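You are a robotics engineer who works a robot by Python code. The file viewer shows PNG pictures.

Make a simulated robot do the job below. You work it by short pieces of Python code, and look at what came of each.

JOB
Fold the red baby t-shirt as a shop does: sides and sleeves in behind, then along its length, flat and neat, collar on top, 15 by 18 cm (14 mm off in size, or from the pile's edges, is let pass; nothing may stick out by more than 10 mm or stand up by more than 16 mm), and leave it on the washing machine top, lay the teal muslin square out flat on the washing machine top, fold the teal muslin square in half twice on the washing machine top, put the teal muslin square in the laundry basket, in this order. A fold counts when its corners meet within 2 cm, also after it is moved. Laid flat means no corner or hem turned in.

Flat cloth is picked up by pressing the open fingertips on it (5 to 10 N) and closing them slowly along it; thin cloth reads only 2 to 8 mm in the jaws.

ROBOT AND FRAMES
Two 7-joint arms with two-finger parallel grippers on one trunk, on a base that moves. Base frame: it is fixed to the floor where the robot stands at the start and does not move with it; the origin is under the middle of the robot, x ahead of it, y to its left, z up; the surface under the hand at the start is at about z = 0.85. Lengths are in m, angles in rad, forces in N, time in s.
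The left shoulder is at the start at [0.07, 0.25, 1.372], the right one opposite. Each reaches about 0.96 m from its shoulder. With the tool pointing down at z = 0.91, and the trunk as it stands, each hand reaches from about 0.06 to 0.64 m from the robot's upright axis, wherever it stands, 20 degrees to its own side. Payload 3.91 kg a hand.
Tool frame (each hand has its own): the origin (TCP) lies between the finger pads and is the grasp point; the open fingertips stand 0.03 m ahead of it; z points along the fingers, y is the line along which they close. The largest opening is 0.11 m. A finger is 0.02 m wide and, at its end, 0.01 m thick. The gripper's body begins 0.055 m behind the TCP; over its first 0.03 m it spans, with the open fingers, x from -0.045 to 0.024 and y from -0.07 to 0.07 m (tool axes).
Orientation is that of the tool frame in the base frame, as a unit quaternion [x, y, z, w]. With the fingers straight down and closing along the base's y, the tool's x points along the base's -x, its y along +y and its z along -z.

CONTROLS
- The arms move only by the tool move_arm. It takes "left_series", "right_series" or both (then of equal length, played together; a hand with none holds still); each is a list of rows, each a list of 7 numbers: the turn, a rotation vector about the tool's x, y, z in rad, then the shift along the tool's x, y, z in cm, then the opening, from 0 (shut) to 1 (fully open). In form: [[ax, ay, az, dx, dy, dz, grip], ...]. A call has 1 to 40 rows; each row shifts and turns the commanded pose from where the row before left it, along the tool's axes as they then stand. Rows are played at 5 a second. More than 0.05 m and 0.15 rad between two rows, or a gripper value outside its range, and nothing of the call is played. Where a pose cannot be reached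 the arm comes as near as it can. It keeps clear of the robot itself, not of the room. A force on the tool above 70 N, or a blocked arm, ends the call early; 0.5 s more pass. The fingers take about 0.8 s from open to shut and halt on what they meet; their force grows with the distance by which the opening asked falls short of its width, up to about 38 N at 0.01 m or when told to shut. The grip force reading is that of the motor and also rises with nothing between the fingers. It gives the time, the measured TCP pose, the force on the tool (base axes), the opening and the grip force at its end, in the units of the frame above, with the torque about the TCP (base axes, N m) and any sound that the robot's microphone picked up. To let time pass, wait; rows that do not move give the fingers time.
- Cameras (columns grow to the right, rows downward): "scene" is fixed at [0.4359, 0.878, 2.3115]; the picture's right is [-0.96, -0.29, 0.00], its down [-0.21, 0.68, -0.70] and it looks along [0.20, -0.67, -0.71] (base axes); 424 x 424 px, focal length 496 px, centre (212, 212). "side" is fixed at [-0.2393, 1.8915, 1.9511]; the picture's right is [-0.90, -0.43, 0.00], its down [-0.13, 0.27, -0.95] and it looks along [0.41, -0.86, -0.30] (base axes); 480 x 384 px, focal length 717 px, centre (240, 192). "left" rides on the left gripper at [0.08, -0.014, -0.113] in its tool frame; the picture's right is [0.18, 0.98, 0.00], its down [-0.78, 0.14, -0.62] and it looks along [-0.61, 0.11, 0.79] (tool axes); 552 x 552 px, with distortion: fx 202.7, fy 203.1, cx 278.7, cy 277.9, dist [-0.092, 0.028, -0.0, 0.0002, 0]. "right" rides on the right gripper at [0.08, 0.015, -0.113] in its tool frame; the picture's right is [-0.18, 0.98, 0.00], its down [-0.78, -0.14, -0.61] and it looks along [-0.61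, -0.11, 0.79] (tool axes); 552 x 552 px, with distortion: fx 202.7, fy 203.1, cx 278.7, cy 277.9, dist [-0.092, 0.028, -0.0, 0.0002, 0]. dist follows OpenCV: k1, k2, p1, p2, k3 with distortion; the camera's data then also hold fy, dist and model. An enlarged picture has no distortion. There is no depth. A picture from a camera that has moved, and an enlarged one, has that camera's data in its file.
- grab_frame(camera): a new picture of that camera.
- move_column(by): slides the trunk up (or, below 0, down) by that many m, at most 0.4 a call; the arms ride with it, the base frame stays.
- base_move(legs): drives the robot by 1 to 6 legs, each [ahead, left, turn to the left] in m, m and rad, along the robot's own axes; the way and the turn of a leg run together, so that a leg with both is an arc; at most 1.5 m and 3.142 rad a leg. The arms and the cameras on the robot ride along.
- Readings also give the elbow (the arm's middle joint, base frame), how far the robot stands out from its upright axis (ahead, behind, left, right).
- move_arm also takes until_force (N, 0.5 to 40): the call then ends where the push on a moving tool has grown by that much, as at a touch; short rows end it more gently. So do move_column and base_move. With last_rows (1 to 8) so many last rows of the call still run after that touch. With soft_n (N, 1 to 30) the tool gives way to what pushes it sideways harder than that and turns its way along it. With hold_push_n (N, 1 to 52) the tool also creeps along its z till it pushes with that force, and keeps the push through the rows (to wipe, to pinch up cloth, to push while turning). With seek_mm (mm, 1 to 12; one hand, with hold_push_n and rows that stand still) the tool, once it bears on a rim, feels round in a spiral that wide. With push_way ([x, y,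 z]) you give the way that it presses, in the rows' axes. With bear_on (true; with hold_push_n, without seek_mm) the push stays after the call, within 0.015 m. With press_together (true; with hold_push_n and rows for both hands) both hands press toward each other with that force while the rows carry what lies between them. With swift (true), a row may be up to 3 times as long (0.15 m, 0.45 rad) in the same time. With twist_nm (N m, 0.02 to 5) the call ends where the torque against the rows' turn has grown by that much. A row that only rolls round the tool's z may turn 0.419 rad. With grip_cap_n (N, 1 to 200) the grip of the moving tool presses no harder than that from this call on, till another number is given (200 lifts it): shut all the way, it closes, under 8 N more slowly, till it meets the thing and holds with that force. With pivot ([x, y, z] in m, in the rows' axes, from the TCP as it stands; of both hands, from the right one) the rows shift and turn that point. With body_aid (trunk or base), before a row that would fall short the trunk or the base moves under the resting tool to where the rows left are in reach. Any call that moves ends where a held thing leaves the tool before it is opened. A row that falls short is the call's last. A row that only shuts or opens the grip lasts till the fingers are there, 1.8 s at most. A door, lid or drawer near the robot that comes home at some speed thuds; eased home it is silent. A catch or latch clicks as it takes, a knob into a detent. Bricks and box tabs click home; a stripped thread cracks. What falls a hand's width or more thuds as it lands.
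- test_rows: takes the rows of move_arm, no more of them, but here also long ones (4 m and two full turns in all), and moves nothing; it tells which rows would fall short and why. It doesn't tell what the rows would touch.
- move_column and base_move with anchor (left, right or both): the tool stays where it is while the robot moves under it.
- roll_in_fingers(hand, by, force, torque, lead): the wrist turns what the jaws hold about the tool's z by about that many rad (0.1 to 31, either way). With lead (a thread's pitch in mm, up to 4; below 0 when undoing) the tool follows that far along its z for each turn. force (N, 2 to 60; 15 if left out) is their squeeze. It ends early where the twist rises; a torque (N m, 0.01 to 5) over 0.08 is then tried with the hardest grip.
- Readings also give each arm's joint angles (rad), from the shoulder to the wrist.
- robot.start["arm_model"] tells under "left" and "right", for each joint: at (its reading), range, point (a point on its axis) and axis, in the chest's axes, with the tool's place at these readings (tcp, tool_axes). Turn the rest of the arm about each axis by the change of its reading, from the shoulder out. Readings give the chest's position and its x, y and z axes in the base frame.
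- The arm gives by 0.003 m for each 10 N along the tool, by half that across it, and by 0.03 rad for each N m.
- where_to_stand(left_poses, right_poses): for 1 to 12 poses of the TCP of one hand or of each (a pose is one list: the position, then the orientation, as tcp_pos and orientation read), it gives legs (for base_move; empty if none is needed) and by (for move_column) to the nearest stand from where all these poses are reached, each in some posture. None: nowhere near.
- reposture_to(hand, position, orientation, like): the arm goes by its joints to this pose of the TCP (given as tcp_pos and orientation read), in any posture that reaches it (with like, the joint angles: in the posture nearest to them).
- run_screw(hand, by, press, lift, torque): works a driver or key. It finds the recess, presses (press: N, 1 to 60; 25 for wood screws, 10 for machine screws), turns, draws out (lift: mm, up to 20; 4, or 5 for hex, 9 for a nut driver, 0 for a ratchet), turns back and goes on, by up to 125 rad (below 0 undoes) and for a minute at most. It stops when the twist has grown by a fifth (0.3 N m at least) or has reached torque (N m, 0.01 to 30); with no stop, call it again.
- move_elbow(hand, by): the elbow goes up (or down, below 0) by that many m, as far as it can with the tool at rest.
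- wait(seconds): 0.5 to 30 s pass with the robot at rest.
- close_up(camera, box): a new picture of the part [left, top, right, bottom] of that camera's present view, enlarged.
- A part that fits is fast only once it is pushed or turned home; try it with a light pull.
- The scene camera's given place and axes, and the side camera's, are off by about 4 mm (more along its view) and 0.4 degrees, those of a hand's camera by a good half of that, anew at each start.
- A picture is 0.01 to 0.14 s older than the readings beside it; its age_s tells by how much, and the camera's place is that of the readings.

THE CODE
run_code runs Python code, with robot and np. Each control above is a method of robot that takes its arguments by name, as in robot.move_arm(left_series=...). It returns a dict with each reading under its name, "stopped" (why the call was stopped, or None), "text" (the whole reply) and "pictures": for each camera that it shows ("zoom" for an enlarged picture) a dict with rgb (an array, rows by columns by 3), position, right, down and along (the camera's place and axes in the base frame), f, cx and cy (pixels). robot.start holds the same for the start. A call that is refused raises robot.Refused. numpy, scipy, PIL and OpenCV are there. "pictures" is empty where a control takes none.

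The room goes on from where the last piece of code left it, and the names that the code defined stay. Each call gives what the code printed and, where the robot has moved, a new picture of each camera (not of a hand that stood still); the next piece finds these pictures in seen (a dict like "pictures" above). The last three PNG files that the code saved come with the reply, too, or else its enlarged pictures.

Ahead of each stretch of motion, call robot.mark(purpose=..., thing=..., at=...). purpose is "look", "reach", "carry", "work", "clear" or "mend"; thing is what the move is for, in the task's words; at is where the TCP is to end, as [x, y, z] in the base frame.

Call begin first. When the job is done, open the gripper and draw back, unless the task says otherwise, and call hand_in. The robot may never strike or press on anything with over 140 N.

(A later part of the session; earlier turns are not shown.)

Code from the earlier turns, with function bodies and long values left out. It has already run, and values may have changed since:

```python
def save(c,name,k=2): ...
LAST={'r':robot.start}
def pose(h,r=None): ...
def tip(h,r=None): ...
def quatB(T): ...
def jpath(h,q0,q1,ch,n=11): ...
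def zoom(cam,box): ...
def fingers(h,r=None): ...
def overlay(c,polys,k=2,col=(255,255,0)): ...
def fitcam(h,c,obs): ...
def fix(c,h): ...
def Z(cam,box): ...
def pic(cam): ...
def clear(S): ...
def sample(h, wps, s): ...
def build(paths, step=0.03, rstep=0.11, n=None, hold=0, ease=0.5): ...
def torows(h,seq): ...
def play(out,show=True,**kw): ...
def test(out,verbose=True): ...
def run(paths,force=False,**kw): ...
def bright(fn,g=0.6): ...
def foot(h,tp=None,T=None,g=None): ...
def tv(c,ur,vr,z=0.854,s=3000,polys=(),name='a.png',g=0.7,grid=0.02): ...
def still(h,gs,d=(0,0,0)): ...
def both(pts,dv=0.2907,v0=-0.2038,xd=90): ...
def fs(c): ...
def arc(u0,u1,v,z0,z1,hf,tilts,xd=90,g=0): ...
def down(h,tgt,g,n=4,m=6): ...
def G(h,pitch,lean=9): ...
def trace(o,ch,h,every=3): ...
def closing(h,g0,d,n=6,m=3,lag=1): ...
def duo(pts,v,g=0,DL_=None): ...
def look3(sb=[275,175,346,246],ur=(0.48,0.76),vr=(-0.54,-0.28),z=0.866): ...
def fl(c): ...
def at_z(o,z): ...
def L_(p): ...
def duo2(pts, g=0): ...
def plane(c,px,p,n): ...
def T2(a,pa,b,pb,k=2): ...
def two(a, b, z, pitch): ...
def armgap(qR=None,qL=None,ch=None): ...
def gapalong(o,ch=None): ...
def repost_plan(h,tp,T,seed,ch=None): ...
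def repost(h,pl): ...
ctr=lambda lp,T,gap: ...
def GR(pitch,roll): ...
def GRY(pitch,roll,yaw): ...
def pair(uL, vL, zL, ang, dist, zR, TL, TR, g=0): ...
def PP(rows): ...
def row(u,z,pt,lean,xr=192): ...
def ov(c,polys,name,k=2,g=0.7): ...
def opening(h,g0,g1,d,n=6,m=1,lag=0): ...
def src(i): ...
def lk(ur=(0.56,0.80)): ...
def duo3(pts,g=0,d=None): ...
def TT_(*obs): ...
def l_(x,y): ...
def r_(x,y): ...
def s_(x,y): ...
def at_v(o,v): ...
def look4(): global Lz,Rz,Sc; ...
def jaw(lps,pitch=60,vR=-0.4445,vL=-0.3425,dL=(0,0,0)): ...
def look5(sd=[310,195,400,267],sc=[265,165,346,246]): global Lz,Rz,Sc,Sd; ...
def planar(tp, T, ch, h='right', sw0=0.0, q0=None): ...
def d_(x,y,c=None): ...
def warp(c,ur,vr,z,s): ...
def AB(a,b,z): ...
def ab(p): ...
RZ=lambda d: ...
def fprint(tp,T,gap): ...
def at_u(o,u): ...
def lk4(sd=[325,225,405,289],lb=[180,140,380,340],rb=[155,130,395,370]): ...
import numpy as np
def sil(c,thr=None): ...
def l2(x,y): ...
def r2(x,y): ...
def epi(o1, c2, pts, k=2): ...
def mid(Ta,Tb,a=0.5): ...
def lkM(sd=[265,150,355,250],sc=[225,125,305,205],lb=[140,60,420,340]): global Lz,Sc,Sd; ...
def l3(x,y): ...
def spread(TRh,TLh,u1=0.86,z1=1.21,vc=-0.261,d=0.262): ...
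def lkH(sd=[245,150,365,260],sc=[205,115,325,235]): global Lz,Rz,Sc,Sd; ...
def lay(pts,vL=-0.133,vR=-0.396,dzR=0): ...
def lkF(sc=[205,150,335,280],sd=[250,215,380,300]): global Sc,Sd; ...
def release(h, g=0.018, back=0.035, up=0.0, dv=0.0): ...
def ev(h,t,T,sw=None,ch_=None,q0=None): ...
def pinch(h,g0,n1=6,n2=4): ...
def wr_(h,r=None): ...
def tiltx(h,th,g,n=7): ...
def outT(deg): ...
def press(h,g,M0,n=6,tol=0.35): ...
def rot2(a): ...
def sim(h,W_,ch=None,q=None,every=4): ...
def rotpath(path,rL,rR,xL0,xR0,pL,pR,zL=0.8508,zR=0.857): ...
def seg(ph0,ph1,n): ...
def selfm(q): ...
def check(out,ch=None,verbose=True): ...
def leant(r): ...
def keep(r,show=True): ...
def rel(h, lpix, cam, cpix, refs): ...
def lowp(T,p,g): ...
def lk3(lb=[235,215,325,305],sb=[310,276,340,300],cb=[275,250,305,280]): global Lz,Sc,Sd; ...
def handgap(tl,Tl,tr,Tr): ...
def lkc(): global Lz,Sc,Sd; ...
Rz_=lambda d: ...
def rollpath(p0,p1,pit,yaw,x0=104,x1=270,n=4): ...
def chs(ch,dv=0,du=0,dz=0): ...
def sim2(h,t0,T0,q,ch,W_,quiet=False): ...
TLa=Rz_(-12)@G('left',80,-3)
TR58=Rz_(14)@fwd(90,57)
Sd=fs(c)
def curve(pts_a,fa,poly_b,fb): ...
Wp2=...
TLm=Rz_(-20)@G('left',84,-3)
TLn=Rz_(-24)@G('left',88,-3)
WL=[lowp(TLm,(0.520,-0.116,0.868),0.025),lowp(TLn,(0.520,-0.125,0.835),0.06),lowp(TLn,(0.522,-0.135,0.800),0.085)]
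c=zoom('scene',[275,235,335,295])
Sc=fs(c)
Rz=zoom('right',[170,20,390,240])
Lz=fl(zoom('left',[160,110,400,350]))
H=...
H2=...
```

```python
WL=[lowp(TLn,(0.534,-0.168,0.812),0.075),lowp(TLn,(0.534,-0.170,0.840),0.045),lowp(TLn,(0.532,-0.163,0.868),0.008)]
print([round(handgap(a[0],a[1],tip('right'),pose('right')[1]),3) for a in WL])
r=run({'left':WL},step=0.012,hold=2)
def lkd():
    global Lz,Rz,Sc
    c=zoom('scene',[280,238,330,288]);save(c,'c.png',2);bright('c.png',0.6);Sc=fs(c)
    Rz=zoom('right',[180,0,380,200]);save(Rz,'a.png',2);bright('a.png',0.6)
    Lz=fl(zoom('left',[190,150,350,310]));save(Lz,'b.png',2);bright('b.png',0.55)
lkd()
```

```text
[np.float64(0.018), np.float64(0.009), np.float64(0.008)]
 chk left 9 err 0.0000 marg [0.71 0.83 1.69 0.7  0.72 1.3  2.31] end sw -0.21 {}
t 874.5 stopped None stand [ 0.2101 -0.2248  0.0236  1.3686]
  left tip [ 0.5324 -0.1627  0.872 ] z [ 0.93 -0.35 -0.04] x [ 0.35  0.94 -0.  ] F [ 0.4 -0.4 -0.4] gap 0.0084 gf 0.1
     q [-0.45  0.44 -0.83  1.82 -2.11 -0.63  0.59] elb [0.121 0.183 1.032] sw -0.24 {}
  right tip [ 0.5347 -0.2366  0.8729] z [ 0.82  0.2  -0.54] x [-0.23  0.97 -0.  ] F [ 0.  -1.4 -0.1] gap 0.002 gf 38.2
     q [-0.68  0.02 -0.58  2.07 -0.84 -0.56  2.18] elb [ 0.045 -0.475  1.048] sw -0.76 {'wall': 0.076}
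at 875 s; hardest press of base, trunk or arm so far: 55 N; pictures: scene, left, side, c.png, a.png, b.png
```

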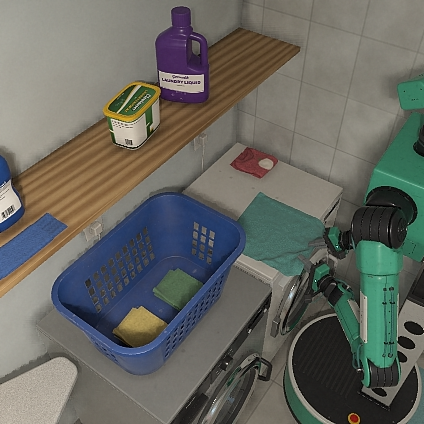

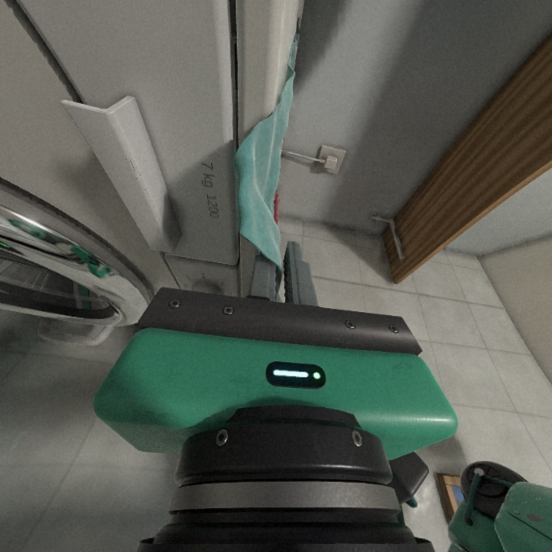

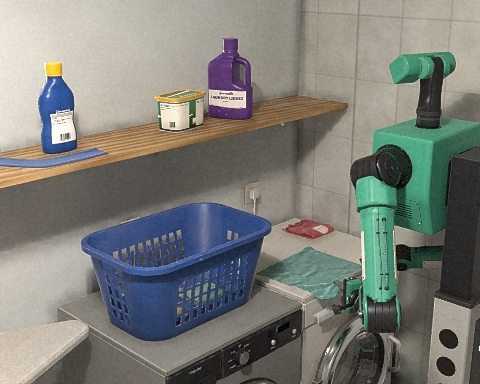

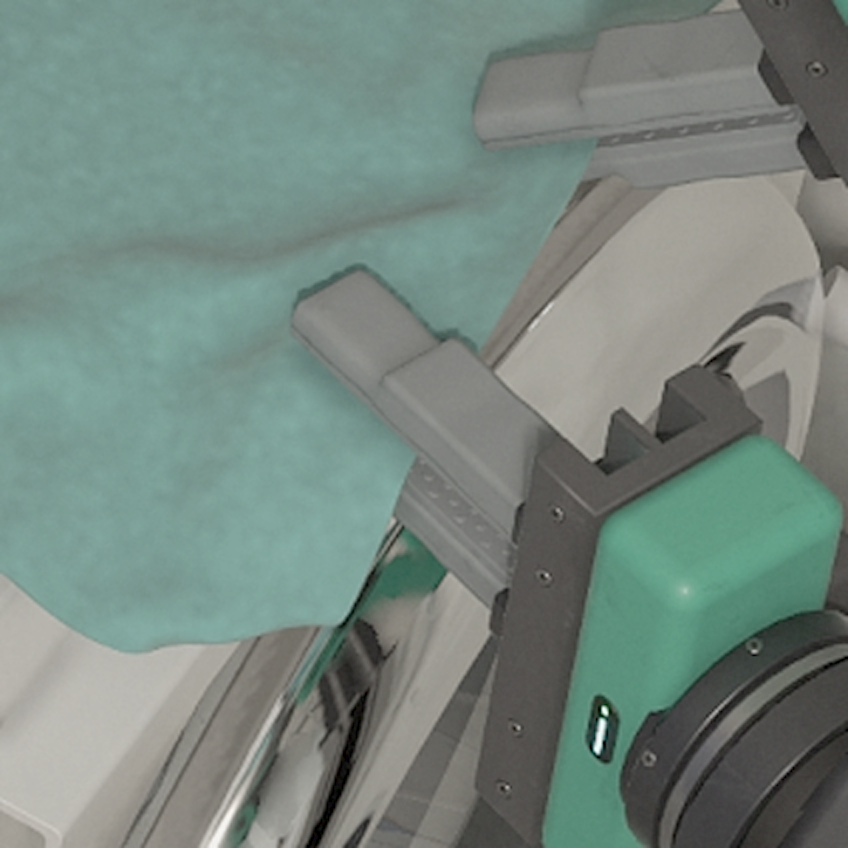

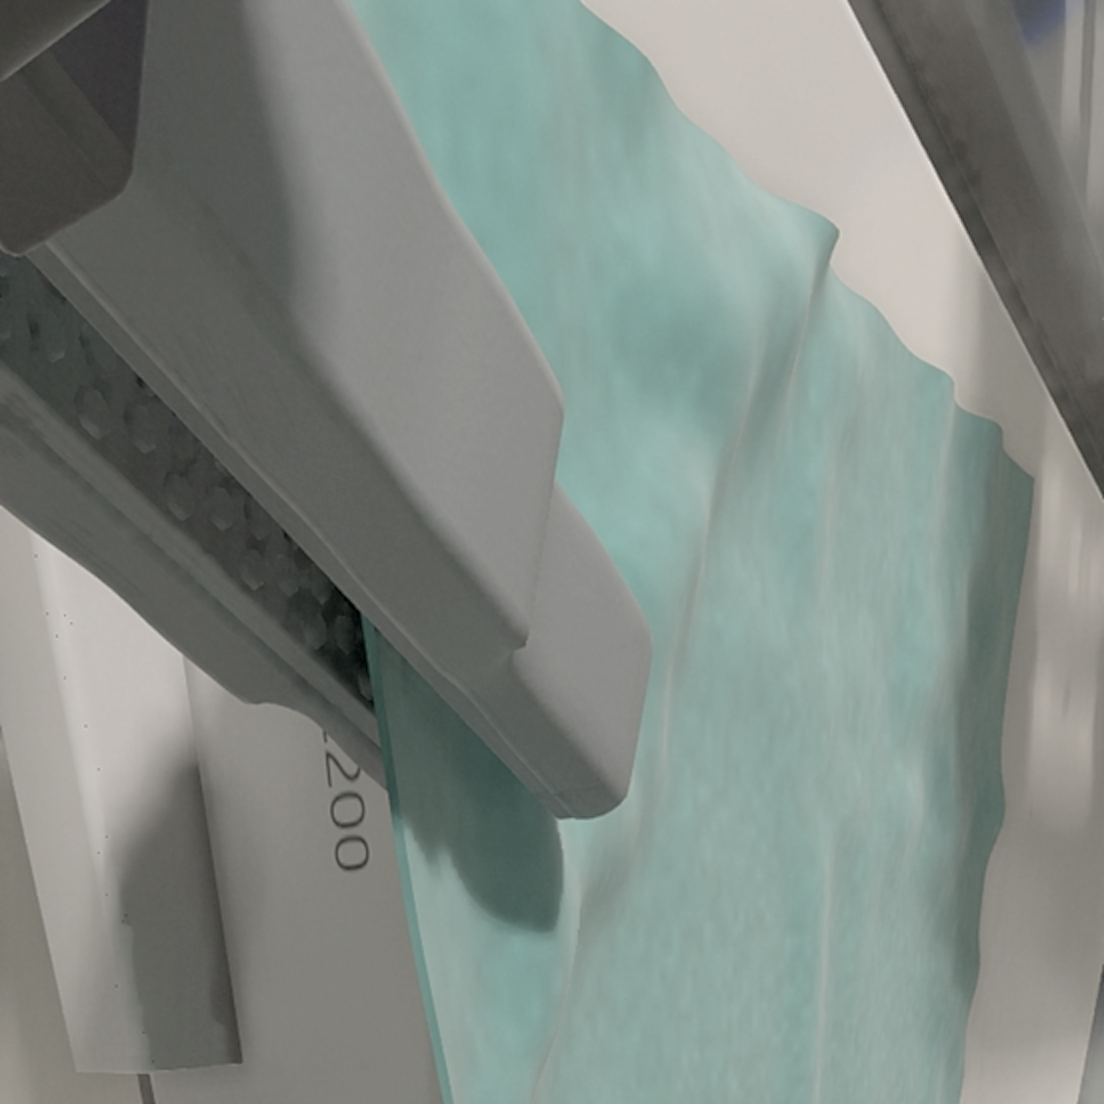

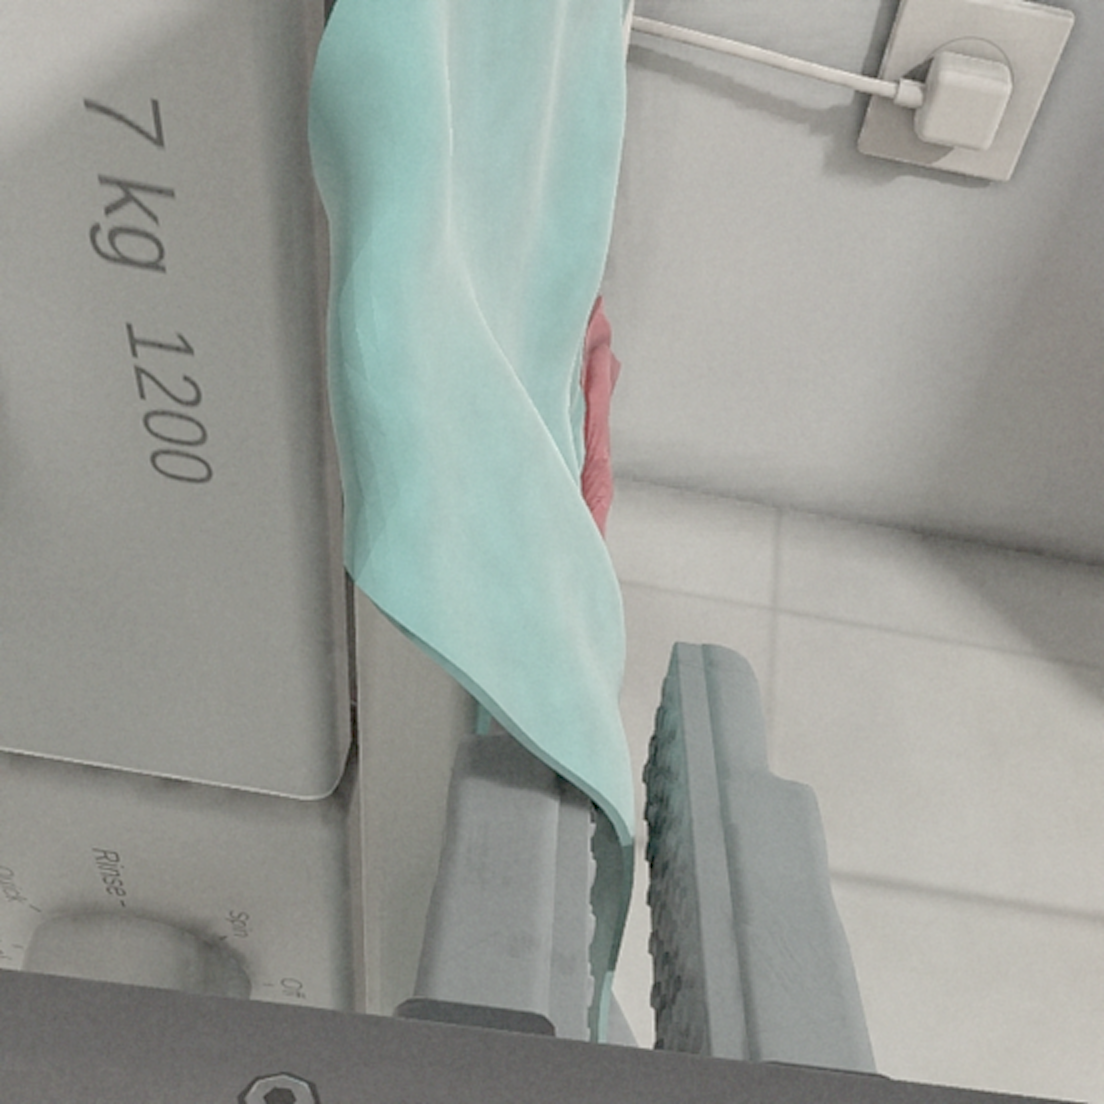

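```python
r=run({'left':[(None,None,0.0027)]},n=2,hold=1)
print(LAST['r']['left_finger_gap'],LAST['r']['left_grip_force'])
TLo=Rz_(-8)@G('left',88,-3)
r=run({'left':[((0.532,-0.132,0.872),TLo,0.0027)]},step=0.006,rstep=0.05,hold=1)
def lke():
    global Lz,Rz,Sc,Sd
    c=zoom('scene',[275,250,315,290]);save(c,'c.png',2);bright('c.png',0.6);Sc=fs(c)
    c=zoom('side',[305,270,355,310]);save(c,'a.png',2);bright('a.png',0.6);Sd=fs(c)
    Lz=fl(zoom('left',[190,150,350,310]));save(Lz,'b.png',2);bright('b.png',0.55)
lke()
```

```text
chk left 3 err 0.0000 marg [0.71 0.84 1.74 0.7  0.76 1.39 2.41] end sw -0.22 {}
t 875.7 stopped None stand [ 0.2101 -0.2248  0.0236  1.3686]
  left tip [ 0.5327 -0.1628  0.8718] z [ 0.93 -0.35 -0.03] x [0.35 0.93 0.01] F [ 0.8 -0.6  0. ] gap 0.0023 gf 2.3
     q [-0.44  0.44 -0.84  1.82 -2.12 -0.64  0.59] elb [0.122 0.184 1.031] sw -0.22 {}
  right tip [ 0.5347 -0.2366  0.873 ] z [ 0.82  0.2  -0.54] x [-0.23  0.97 -0.  ] F [ 0.1 -1.2 -0.2] gap 0.002 gf 38.2
     q [-0.68  0.02 -0.58  2.07 -0.84 -0.56  2.18] elb [ 0.045 -0.475  1.048] sw -0.76 {'wall': 0.076}
0.0023 2.3
 chk left 8 err 0.0000 marg [0.61 0.71 1.74 0.7  0.75 1.23 2.42] end sw -0.53 {}
t 877.5 stopped None stand [ 0.2101 -0.2248  0.0236  1.3686]
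  left tip [ 0.5313 -0.1334  0.8715] z [ 0.99 -0.09 -0.04] x [0.09 1.   0.01] F [ 0.4 -3.4 -0.1] gap 0.0023 gf 2.5
     q [-0.54  0.32 -0.74  1.8  -2.07 -0.78  0.48] elb [0.083 0.136 1.032] sw -0.54 {}
  right tip [ 0.5344 -0.2359  0.8731] z [ 0.82  0.2  -0.54] x [-0.24  0.97  0.  ] F [-0.   1.6 -0.3] gap 0.002 gf 37.6
     q [-0.68  0.02 -0.58  2.07 -0.84 -0.56  2.18] elb [ 0.045 -0.475  1.048] sw -0.76 {'wall': 0.076}
at 878 s; hardest press of base, trunk or arm so far: 55 N; pictures: scene, left, side, c.png, a.png, b.png
```

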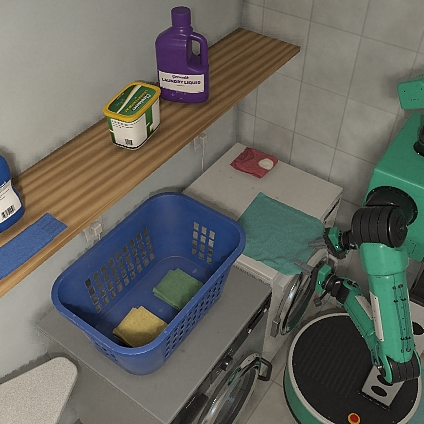

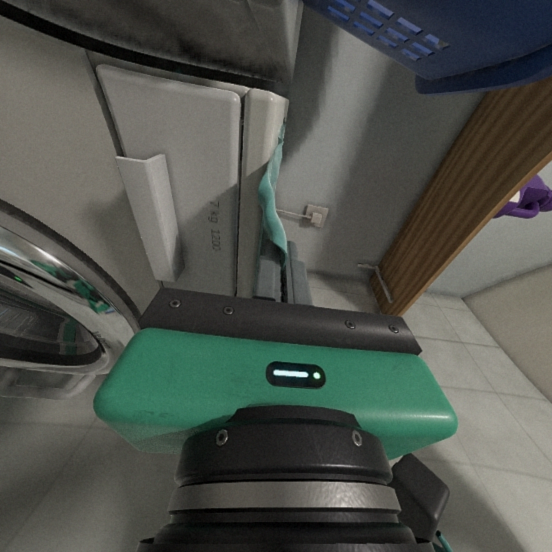

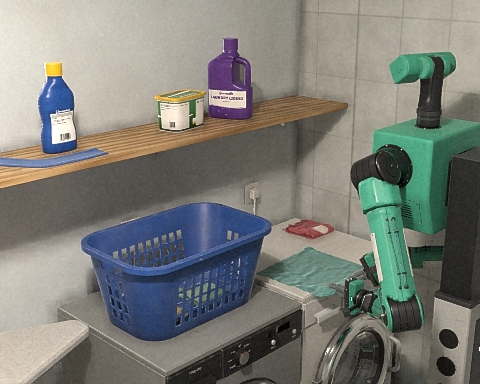

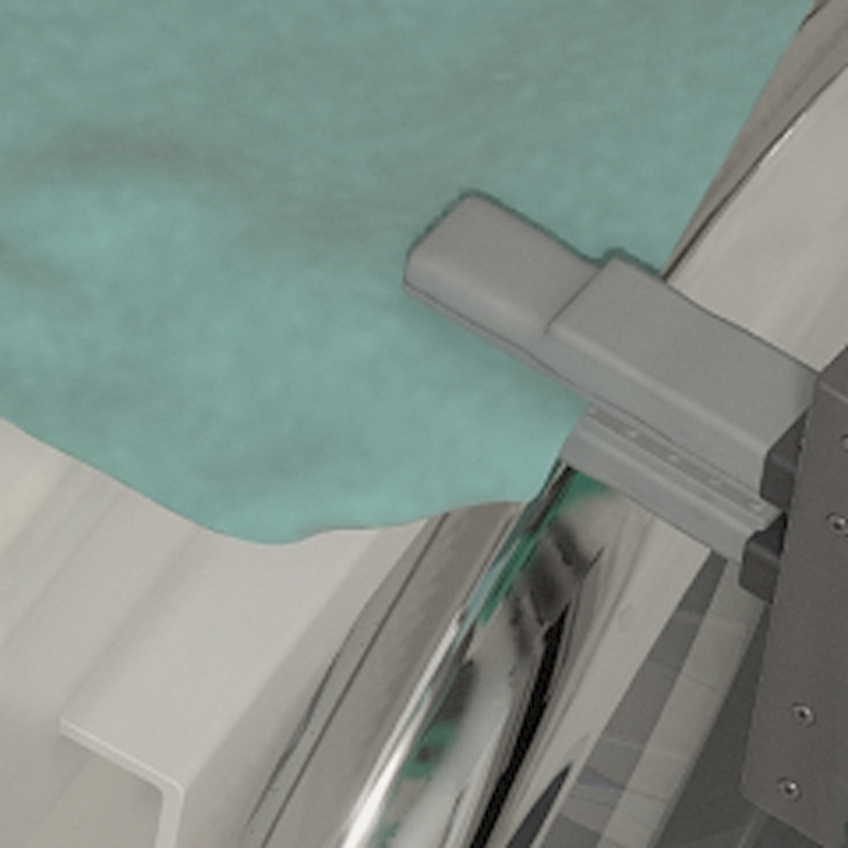

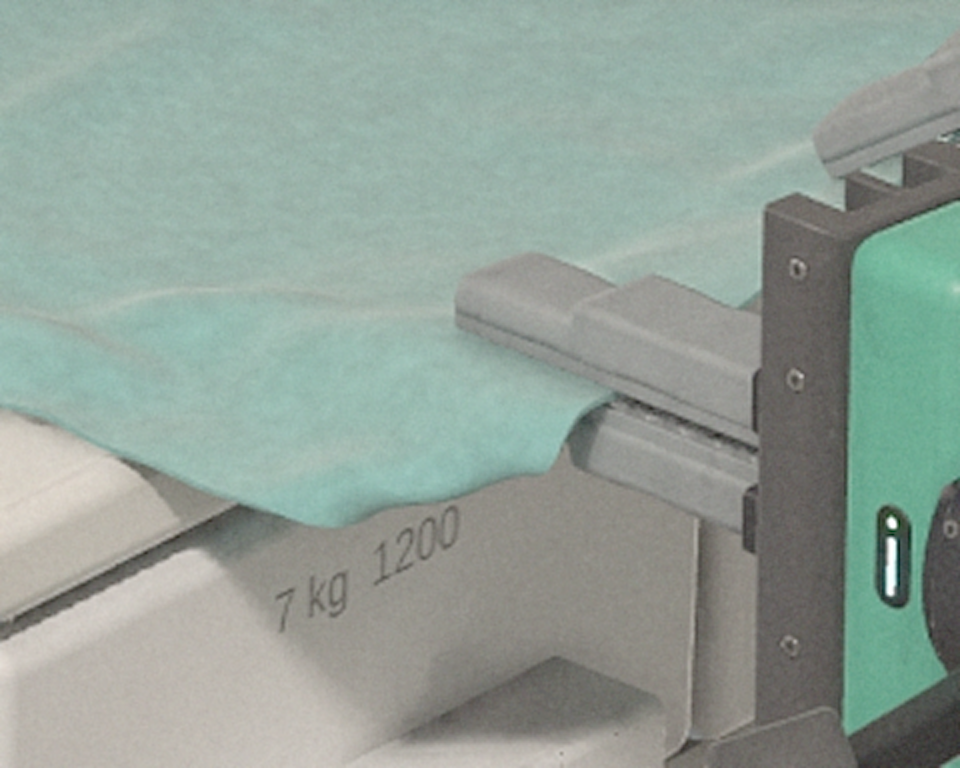

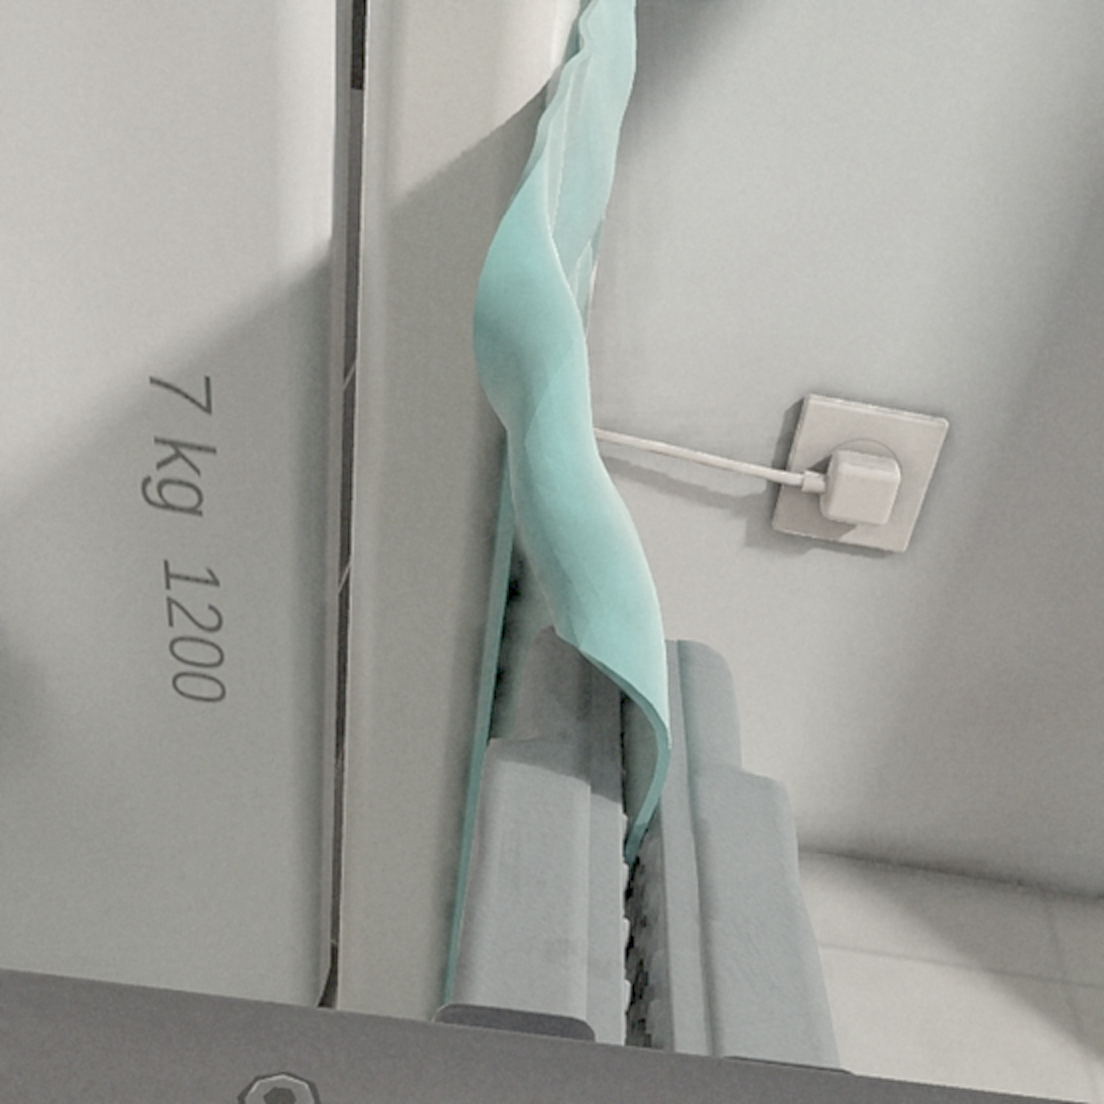

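```python
r=run({'left':[(None,None,0.0036)]},n=1,hold=1)
print(LAST['r']['left_finger_gap'],LAST['r']['left_grip_force'])
TLp=Rz_(-3)@G('left',88,-3)
r=run({'left':[((0.532,-0.123,0.872),TLp,0.0036)]},step=0.005,rstep=0.05,hold=1)
lke()
```

```text
chk left 2 err 0.0000 marg [0.61 0.71 1.83 0.71 0.8  1.24 2.53] end sw -0.53 {}
t 878.6 stopped None stand [ 0.2101 -0.2248  0.0236  1.3686]
  left tip [ 0.5315 -0.1329  0.8722] z [ 1.   -0.09 -0.04] x [0.09 1.   0.01] F [ 0.2 -1.  -0.5] gap 0.0035 gf 0.1
     q [-0.54  0.32 -0.74  1.8  -2.06 -0.78  0.48] elb [0.083 0.136 1.032] sw -0.54 {}
  right tip [ 0.5346 -0.2369  0.873 ] z [ 0.82  0.2  -0.54] x [-0.23  0.97 -0.  ] F [ 0.1 -1.3  0. ] gap 0.002 gf 38.1
     q [-0.68  0.02 -0.58  2.07 -0.84 -0.56  2.18] elb [ 0.045 -0.475  1.048] sw -0.76 {'wall': 0.076}
0.0035 0.1
 chk left 4 err 0.0000 marg [0.6  0.67 1.83 0.72 0.8  1.18 2.53] end sw -0.60 {}
t 879.7 stopped None stand [ 0.2101 -0.2248  0.0236  1.3686]
  left tip [ 0.5319 -0.1233  0.8724] z [ 1.   -0.01 -0.04] x [ 0.01  1.   -0.  ] F [ 0.4 -0.7 -0.6] gap 0.0035 gf 0.1
     q [-0.56  0.28 -0.72  1.79 -2.06 -0.83  0.47] elb [0.077 0.122 1.032] sw -0.60 {}
  right tip [ 0.5347 -0.2369  0.8731] z [ 0.82  0.2  -0.54] x [-0.23  0.97  0.  ] F [ 0.1 -1.2  0.1] gap 0.002 gf 37.9
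     q [-0.68  0.02 -0.58  2.07 -0.84 -0.56  2.18] elb [ 0.045 -0.475  1.048] sw -0.76 {'wall': 0.076}
at 880 s; hardest press of base, trunk or arm so far: 55 N; pictures: scene, left, side, c.png, a.png, b.png
```

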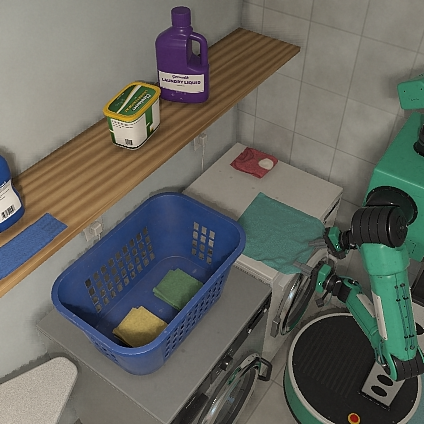

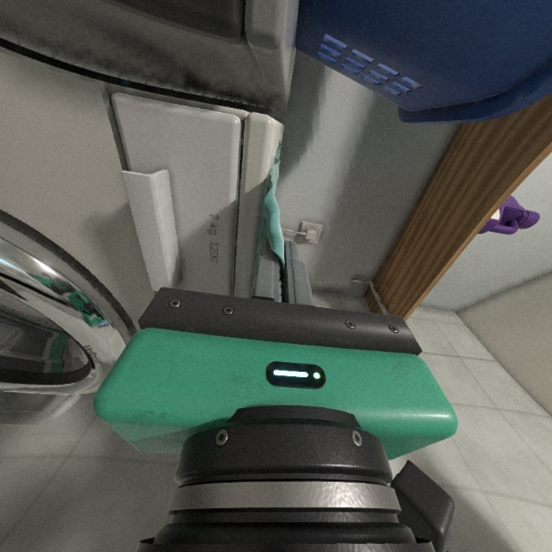

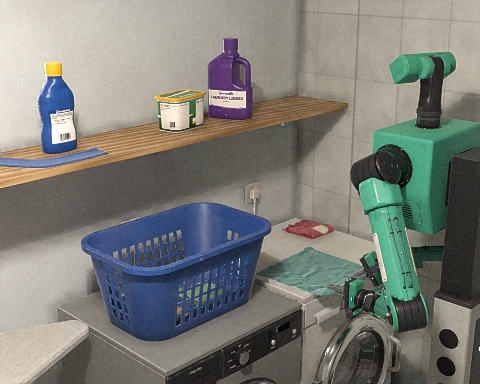

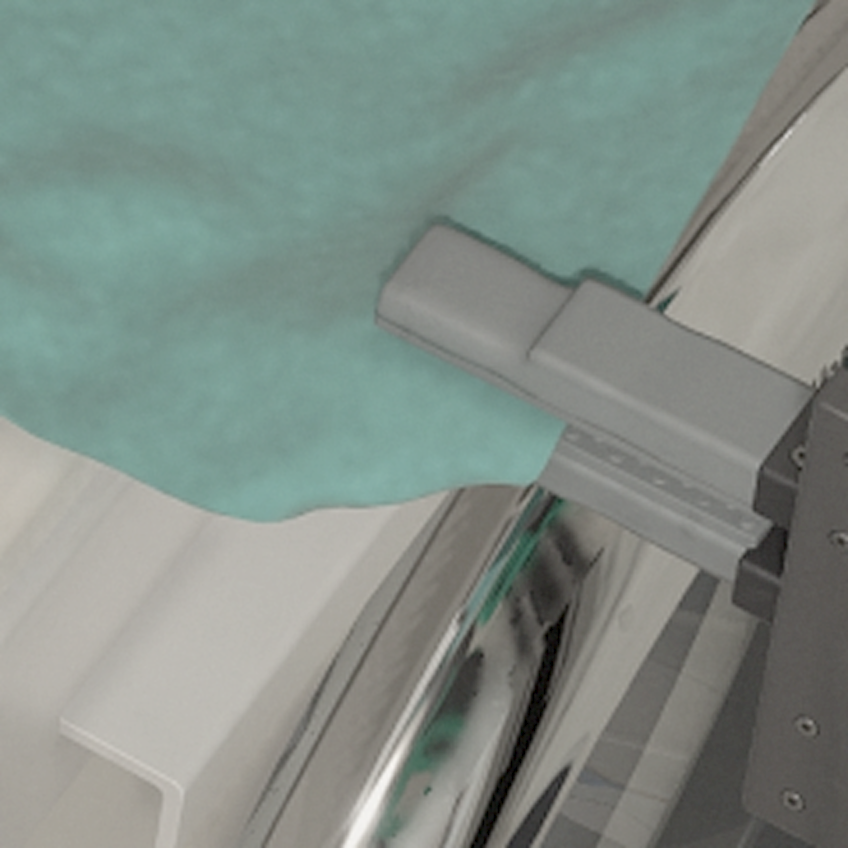

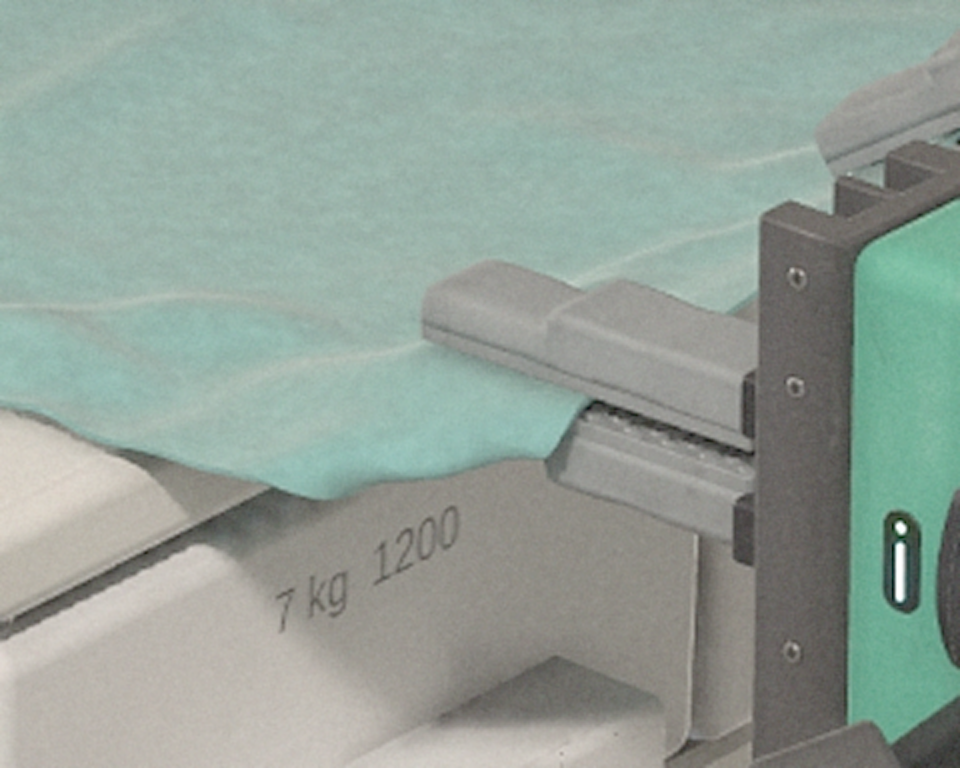

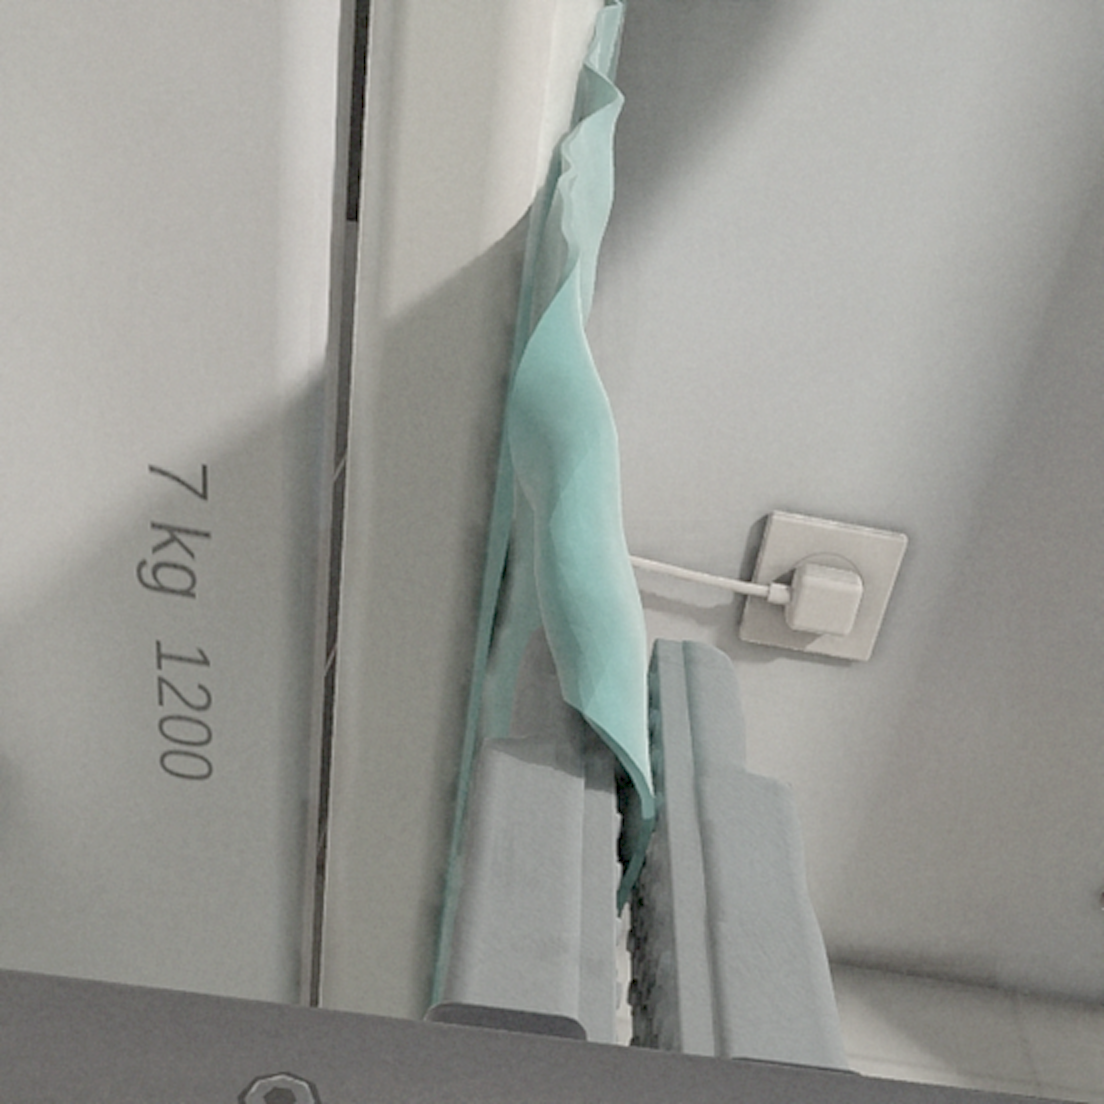

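```python
TLq=Rz_(2)@G('left',88,-3)
r=run({'left':[((0.532,-0.1145,0.872),TLq,0.0036)]},step=0.004,rstep=0.05,hold=1)
def lke():
    global Lz,Rz,Sc,Sd
    c=zoom('scene',[275,250,315,290]);save(c,'c.png',2);bright('c.png',0.6);Sc=fs(c)
    c=zoom('side',[310,275,350,307]);save(c,'a.png',2);bright('a.png',0.6);Sd=fs(c)
    Lz=fl(zoom('left',[220,185,330,295]));save(Lz,'b.png',2);bright('b.png',0.55)
lke()
```

```text
chk left 4 err 0.0000 marg [0.58 0.63 1.85 0.73 0.81 1.12 2.54] end sw -0.65 {}
t 880.8 stopped None stand [ 0.2101 -0.2248  0.0236  1.3686]
  left tip [ 0.5322 -0.114   0.8721] z [ 1.    0.09 -0.03] x [-0.09  1.    0.  ] F [ 0.5 -0.3 -0.6] gap 0.0035 gf 0.1
     q [-0.57  0.23 -0.7   1.78 -2.06 -0.89  0.45] elb [0.072 0.103 1.03 ] sw -0.66 {}
  right tip [ 0.5347 -0.2369  0.873 ] z [ 0.82  0.2  -0.54] x [-0.23  0.97 -0.  ] F [ 0.2 -1.3  0.1] gap 0.002 gf 37.9
     q [-0.68  0.02 -0.58  2.07 -0.84 -0.56  2.18] elb [ 0.045 -0.475  1.048] sw -0.76 {'wall': 0.076}
at 881 s; hardest press of base, trunk or arm so far: 55 N; pictures: scene, left, side, c.png, a.png, b.png
```

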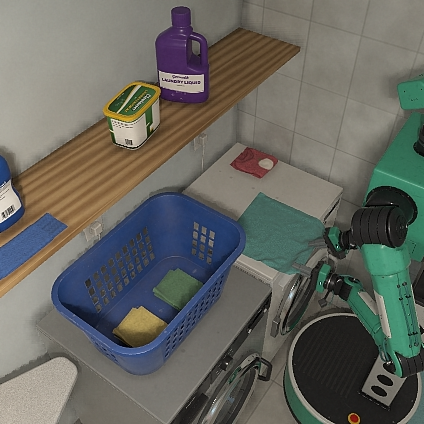

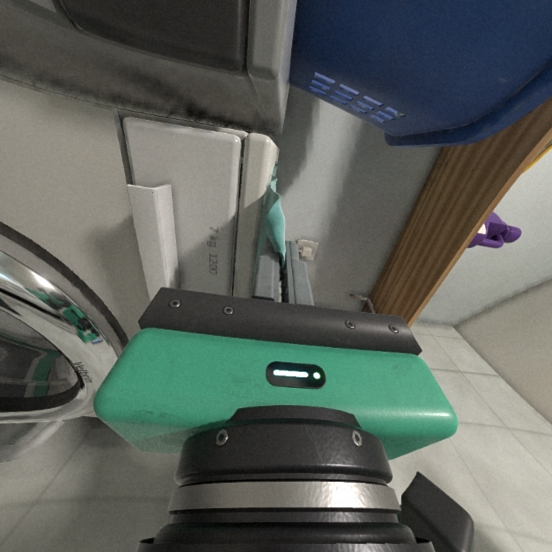

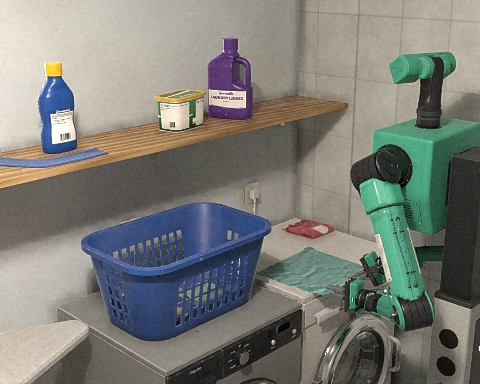

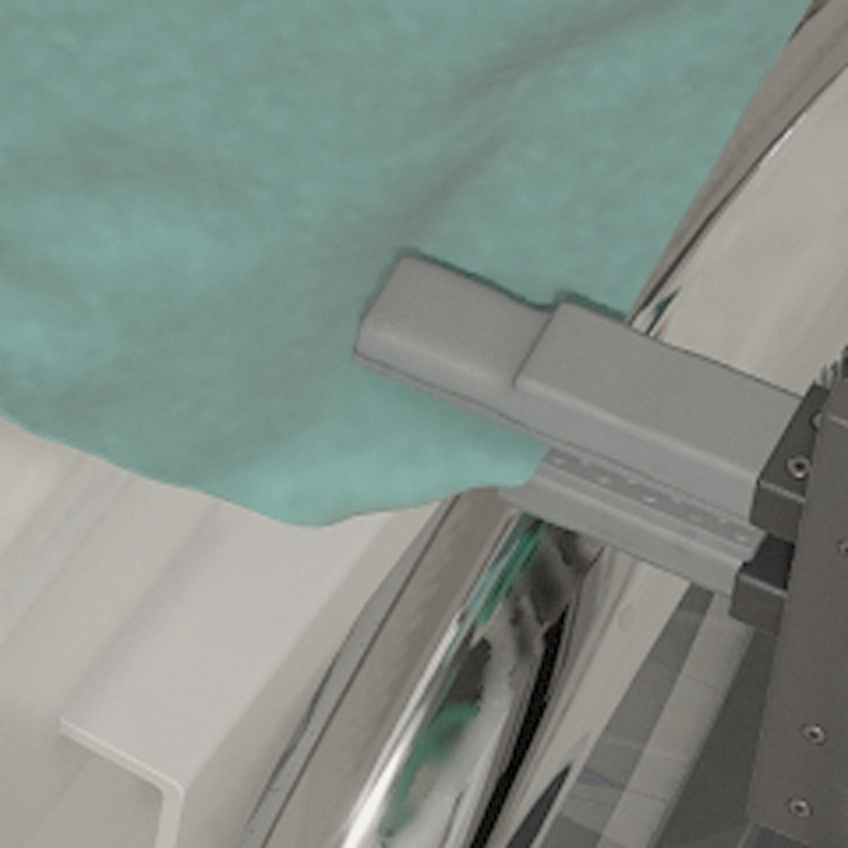

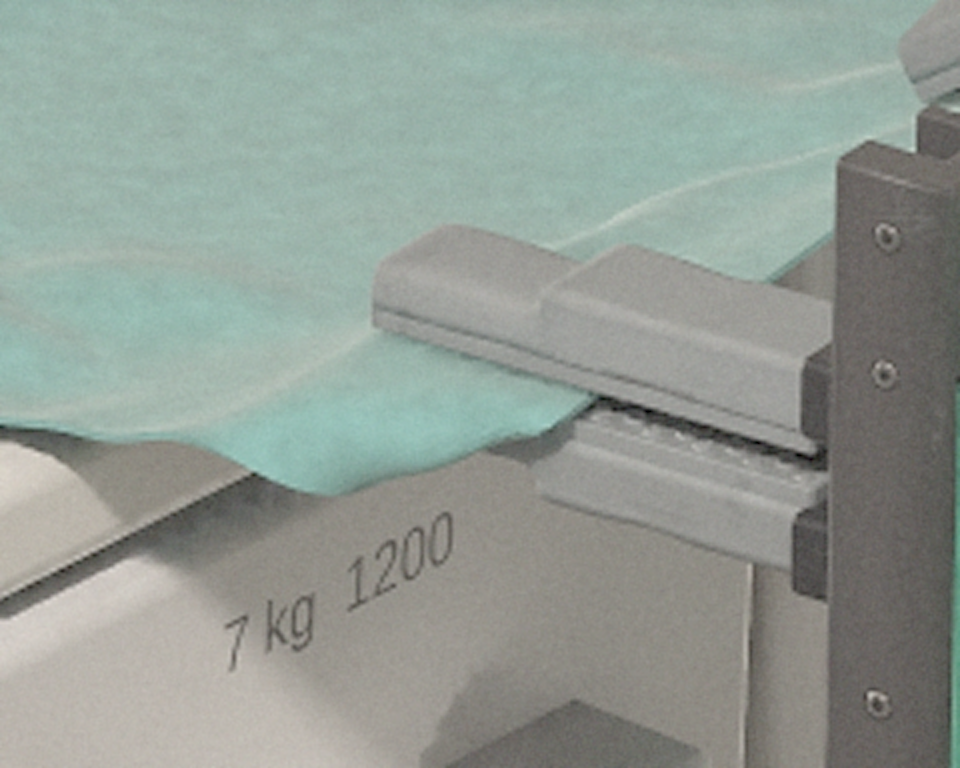

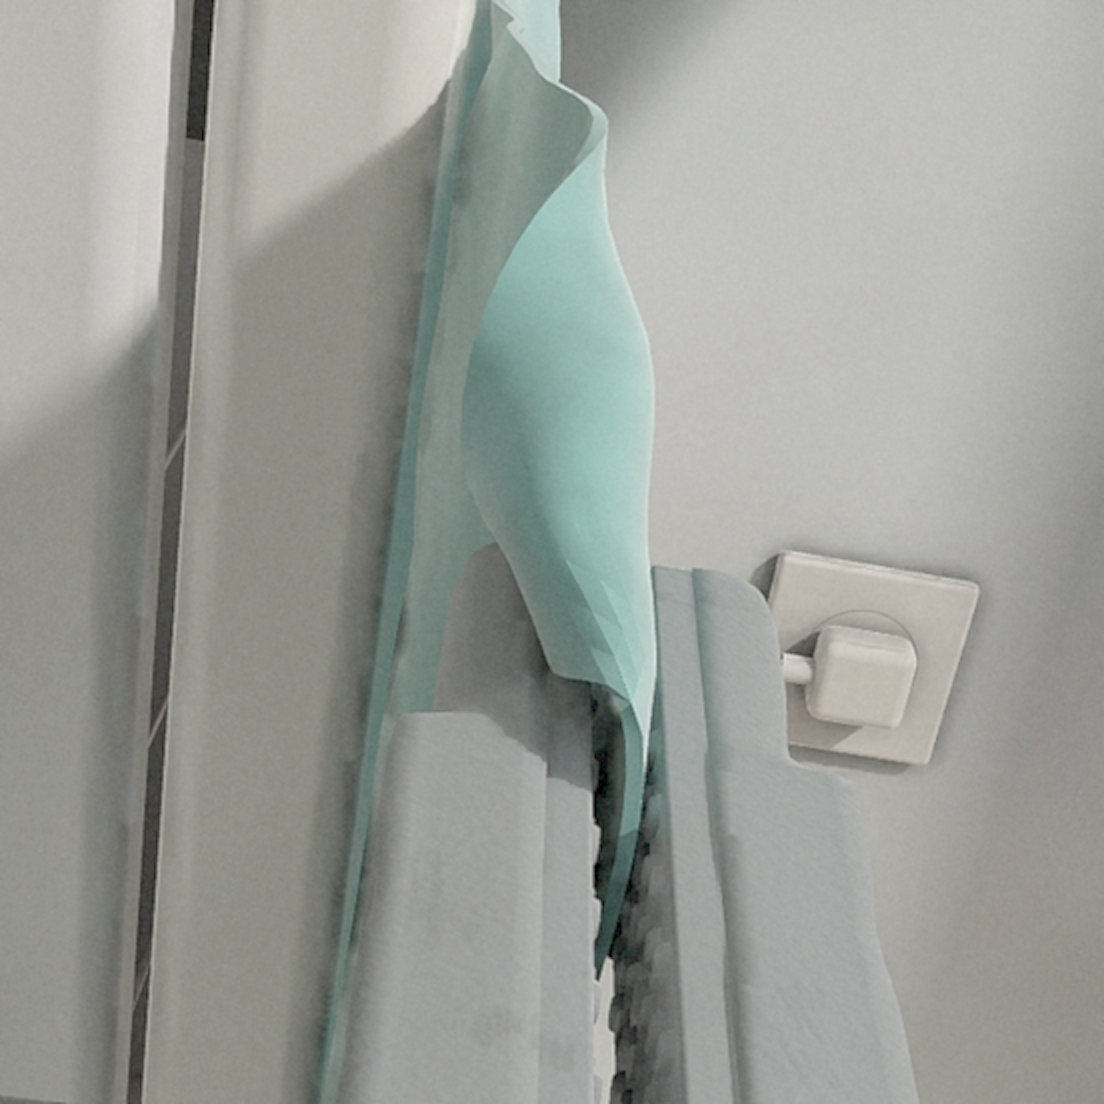

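```python
TLr=Rz_(6)@G('left',88,-3)
r=run({'left':[((0.532,-0.100,0.872),TLr,0.0036)]},step=0.004,rstep=0.05,hold=1)
lke()
```

```text
chk left 6 err 0.0000 marg [0.57 0.61 1.87 0.74 0.81 1.09 2.56] end sw -0.67 {}
t 882.4 stopped None stand [ 0.2101 -0.2248  0.0236  1.3682]
  left tip [ 0.532  -0.0999  0.8718] z [ 0.99  0.16 -0.03] x [-0.16  0.99  0.  ] F [ 0.4 -1.1 -0.6] gap 0.0035 gf 0.0
     q [-0.59  0.2  -0.66  1.78 -2.06 -0.92  0.45] elb [0.064 0.091 1.032] sw -0.70 {}
  right tip [ 0.5346 -0.2369  0.8731] z [ 0.82  0.2  -0.54] x [-0.23  0.97 -0.  ] F [ 0.3 -1.4  0.1] gap 0.002 gf 38.2
     q [-0.68  0.02 -0.58  2.07 -0.84 -0.56  2.17] elb [ 0.045 -0.475  1.047] sw -0.76 {'wall': 0.076}
at 882 s; hardest press of base, trunk or arm so far: 55 N; pictures: scene, left, side, c.png, a.png, b.png
```

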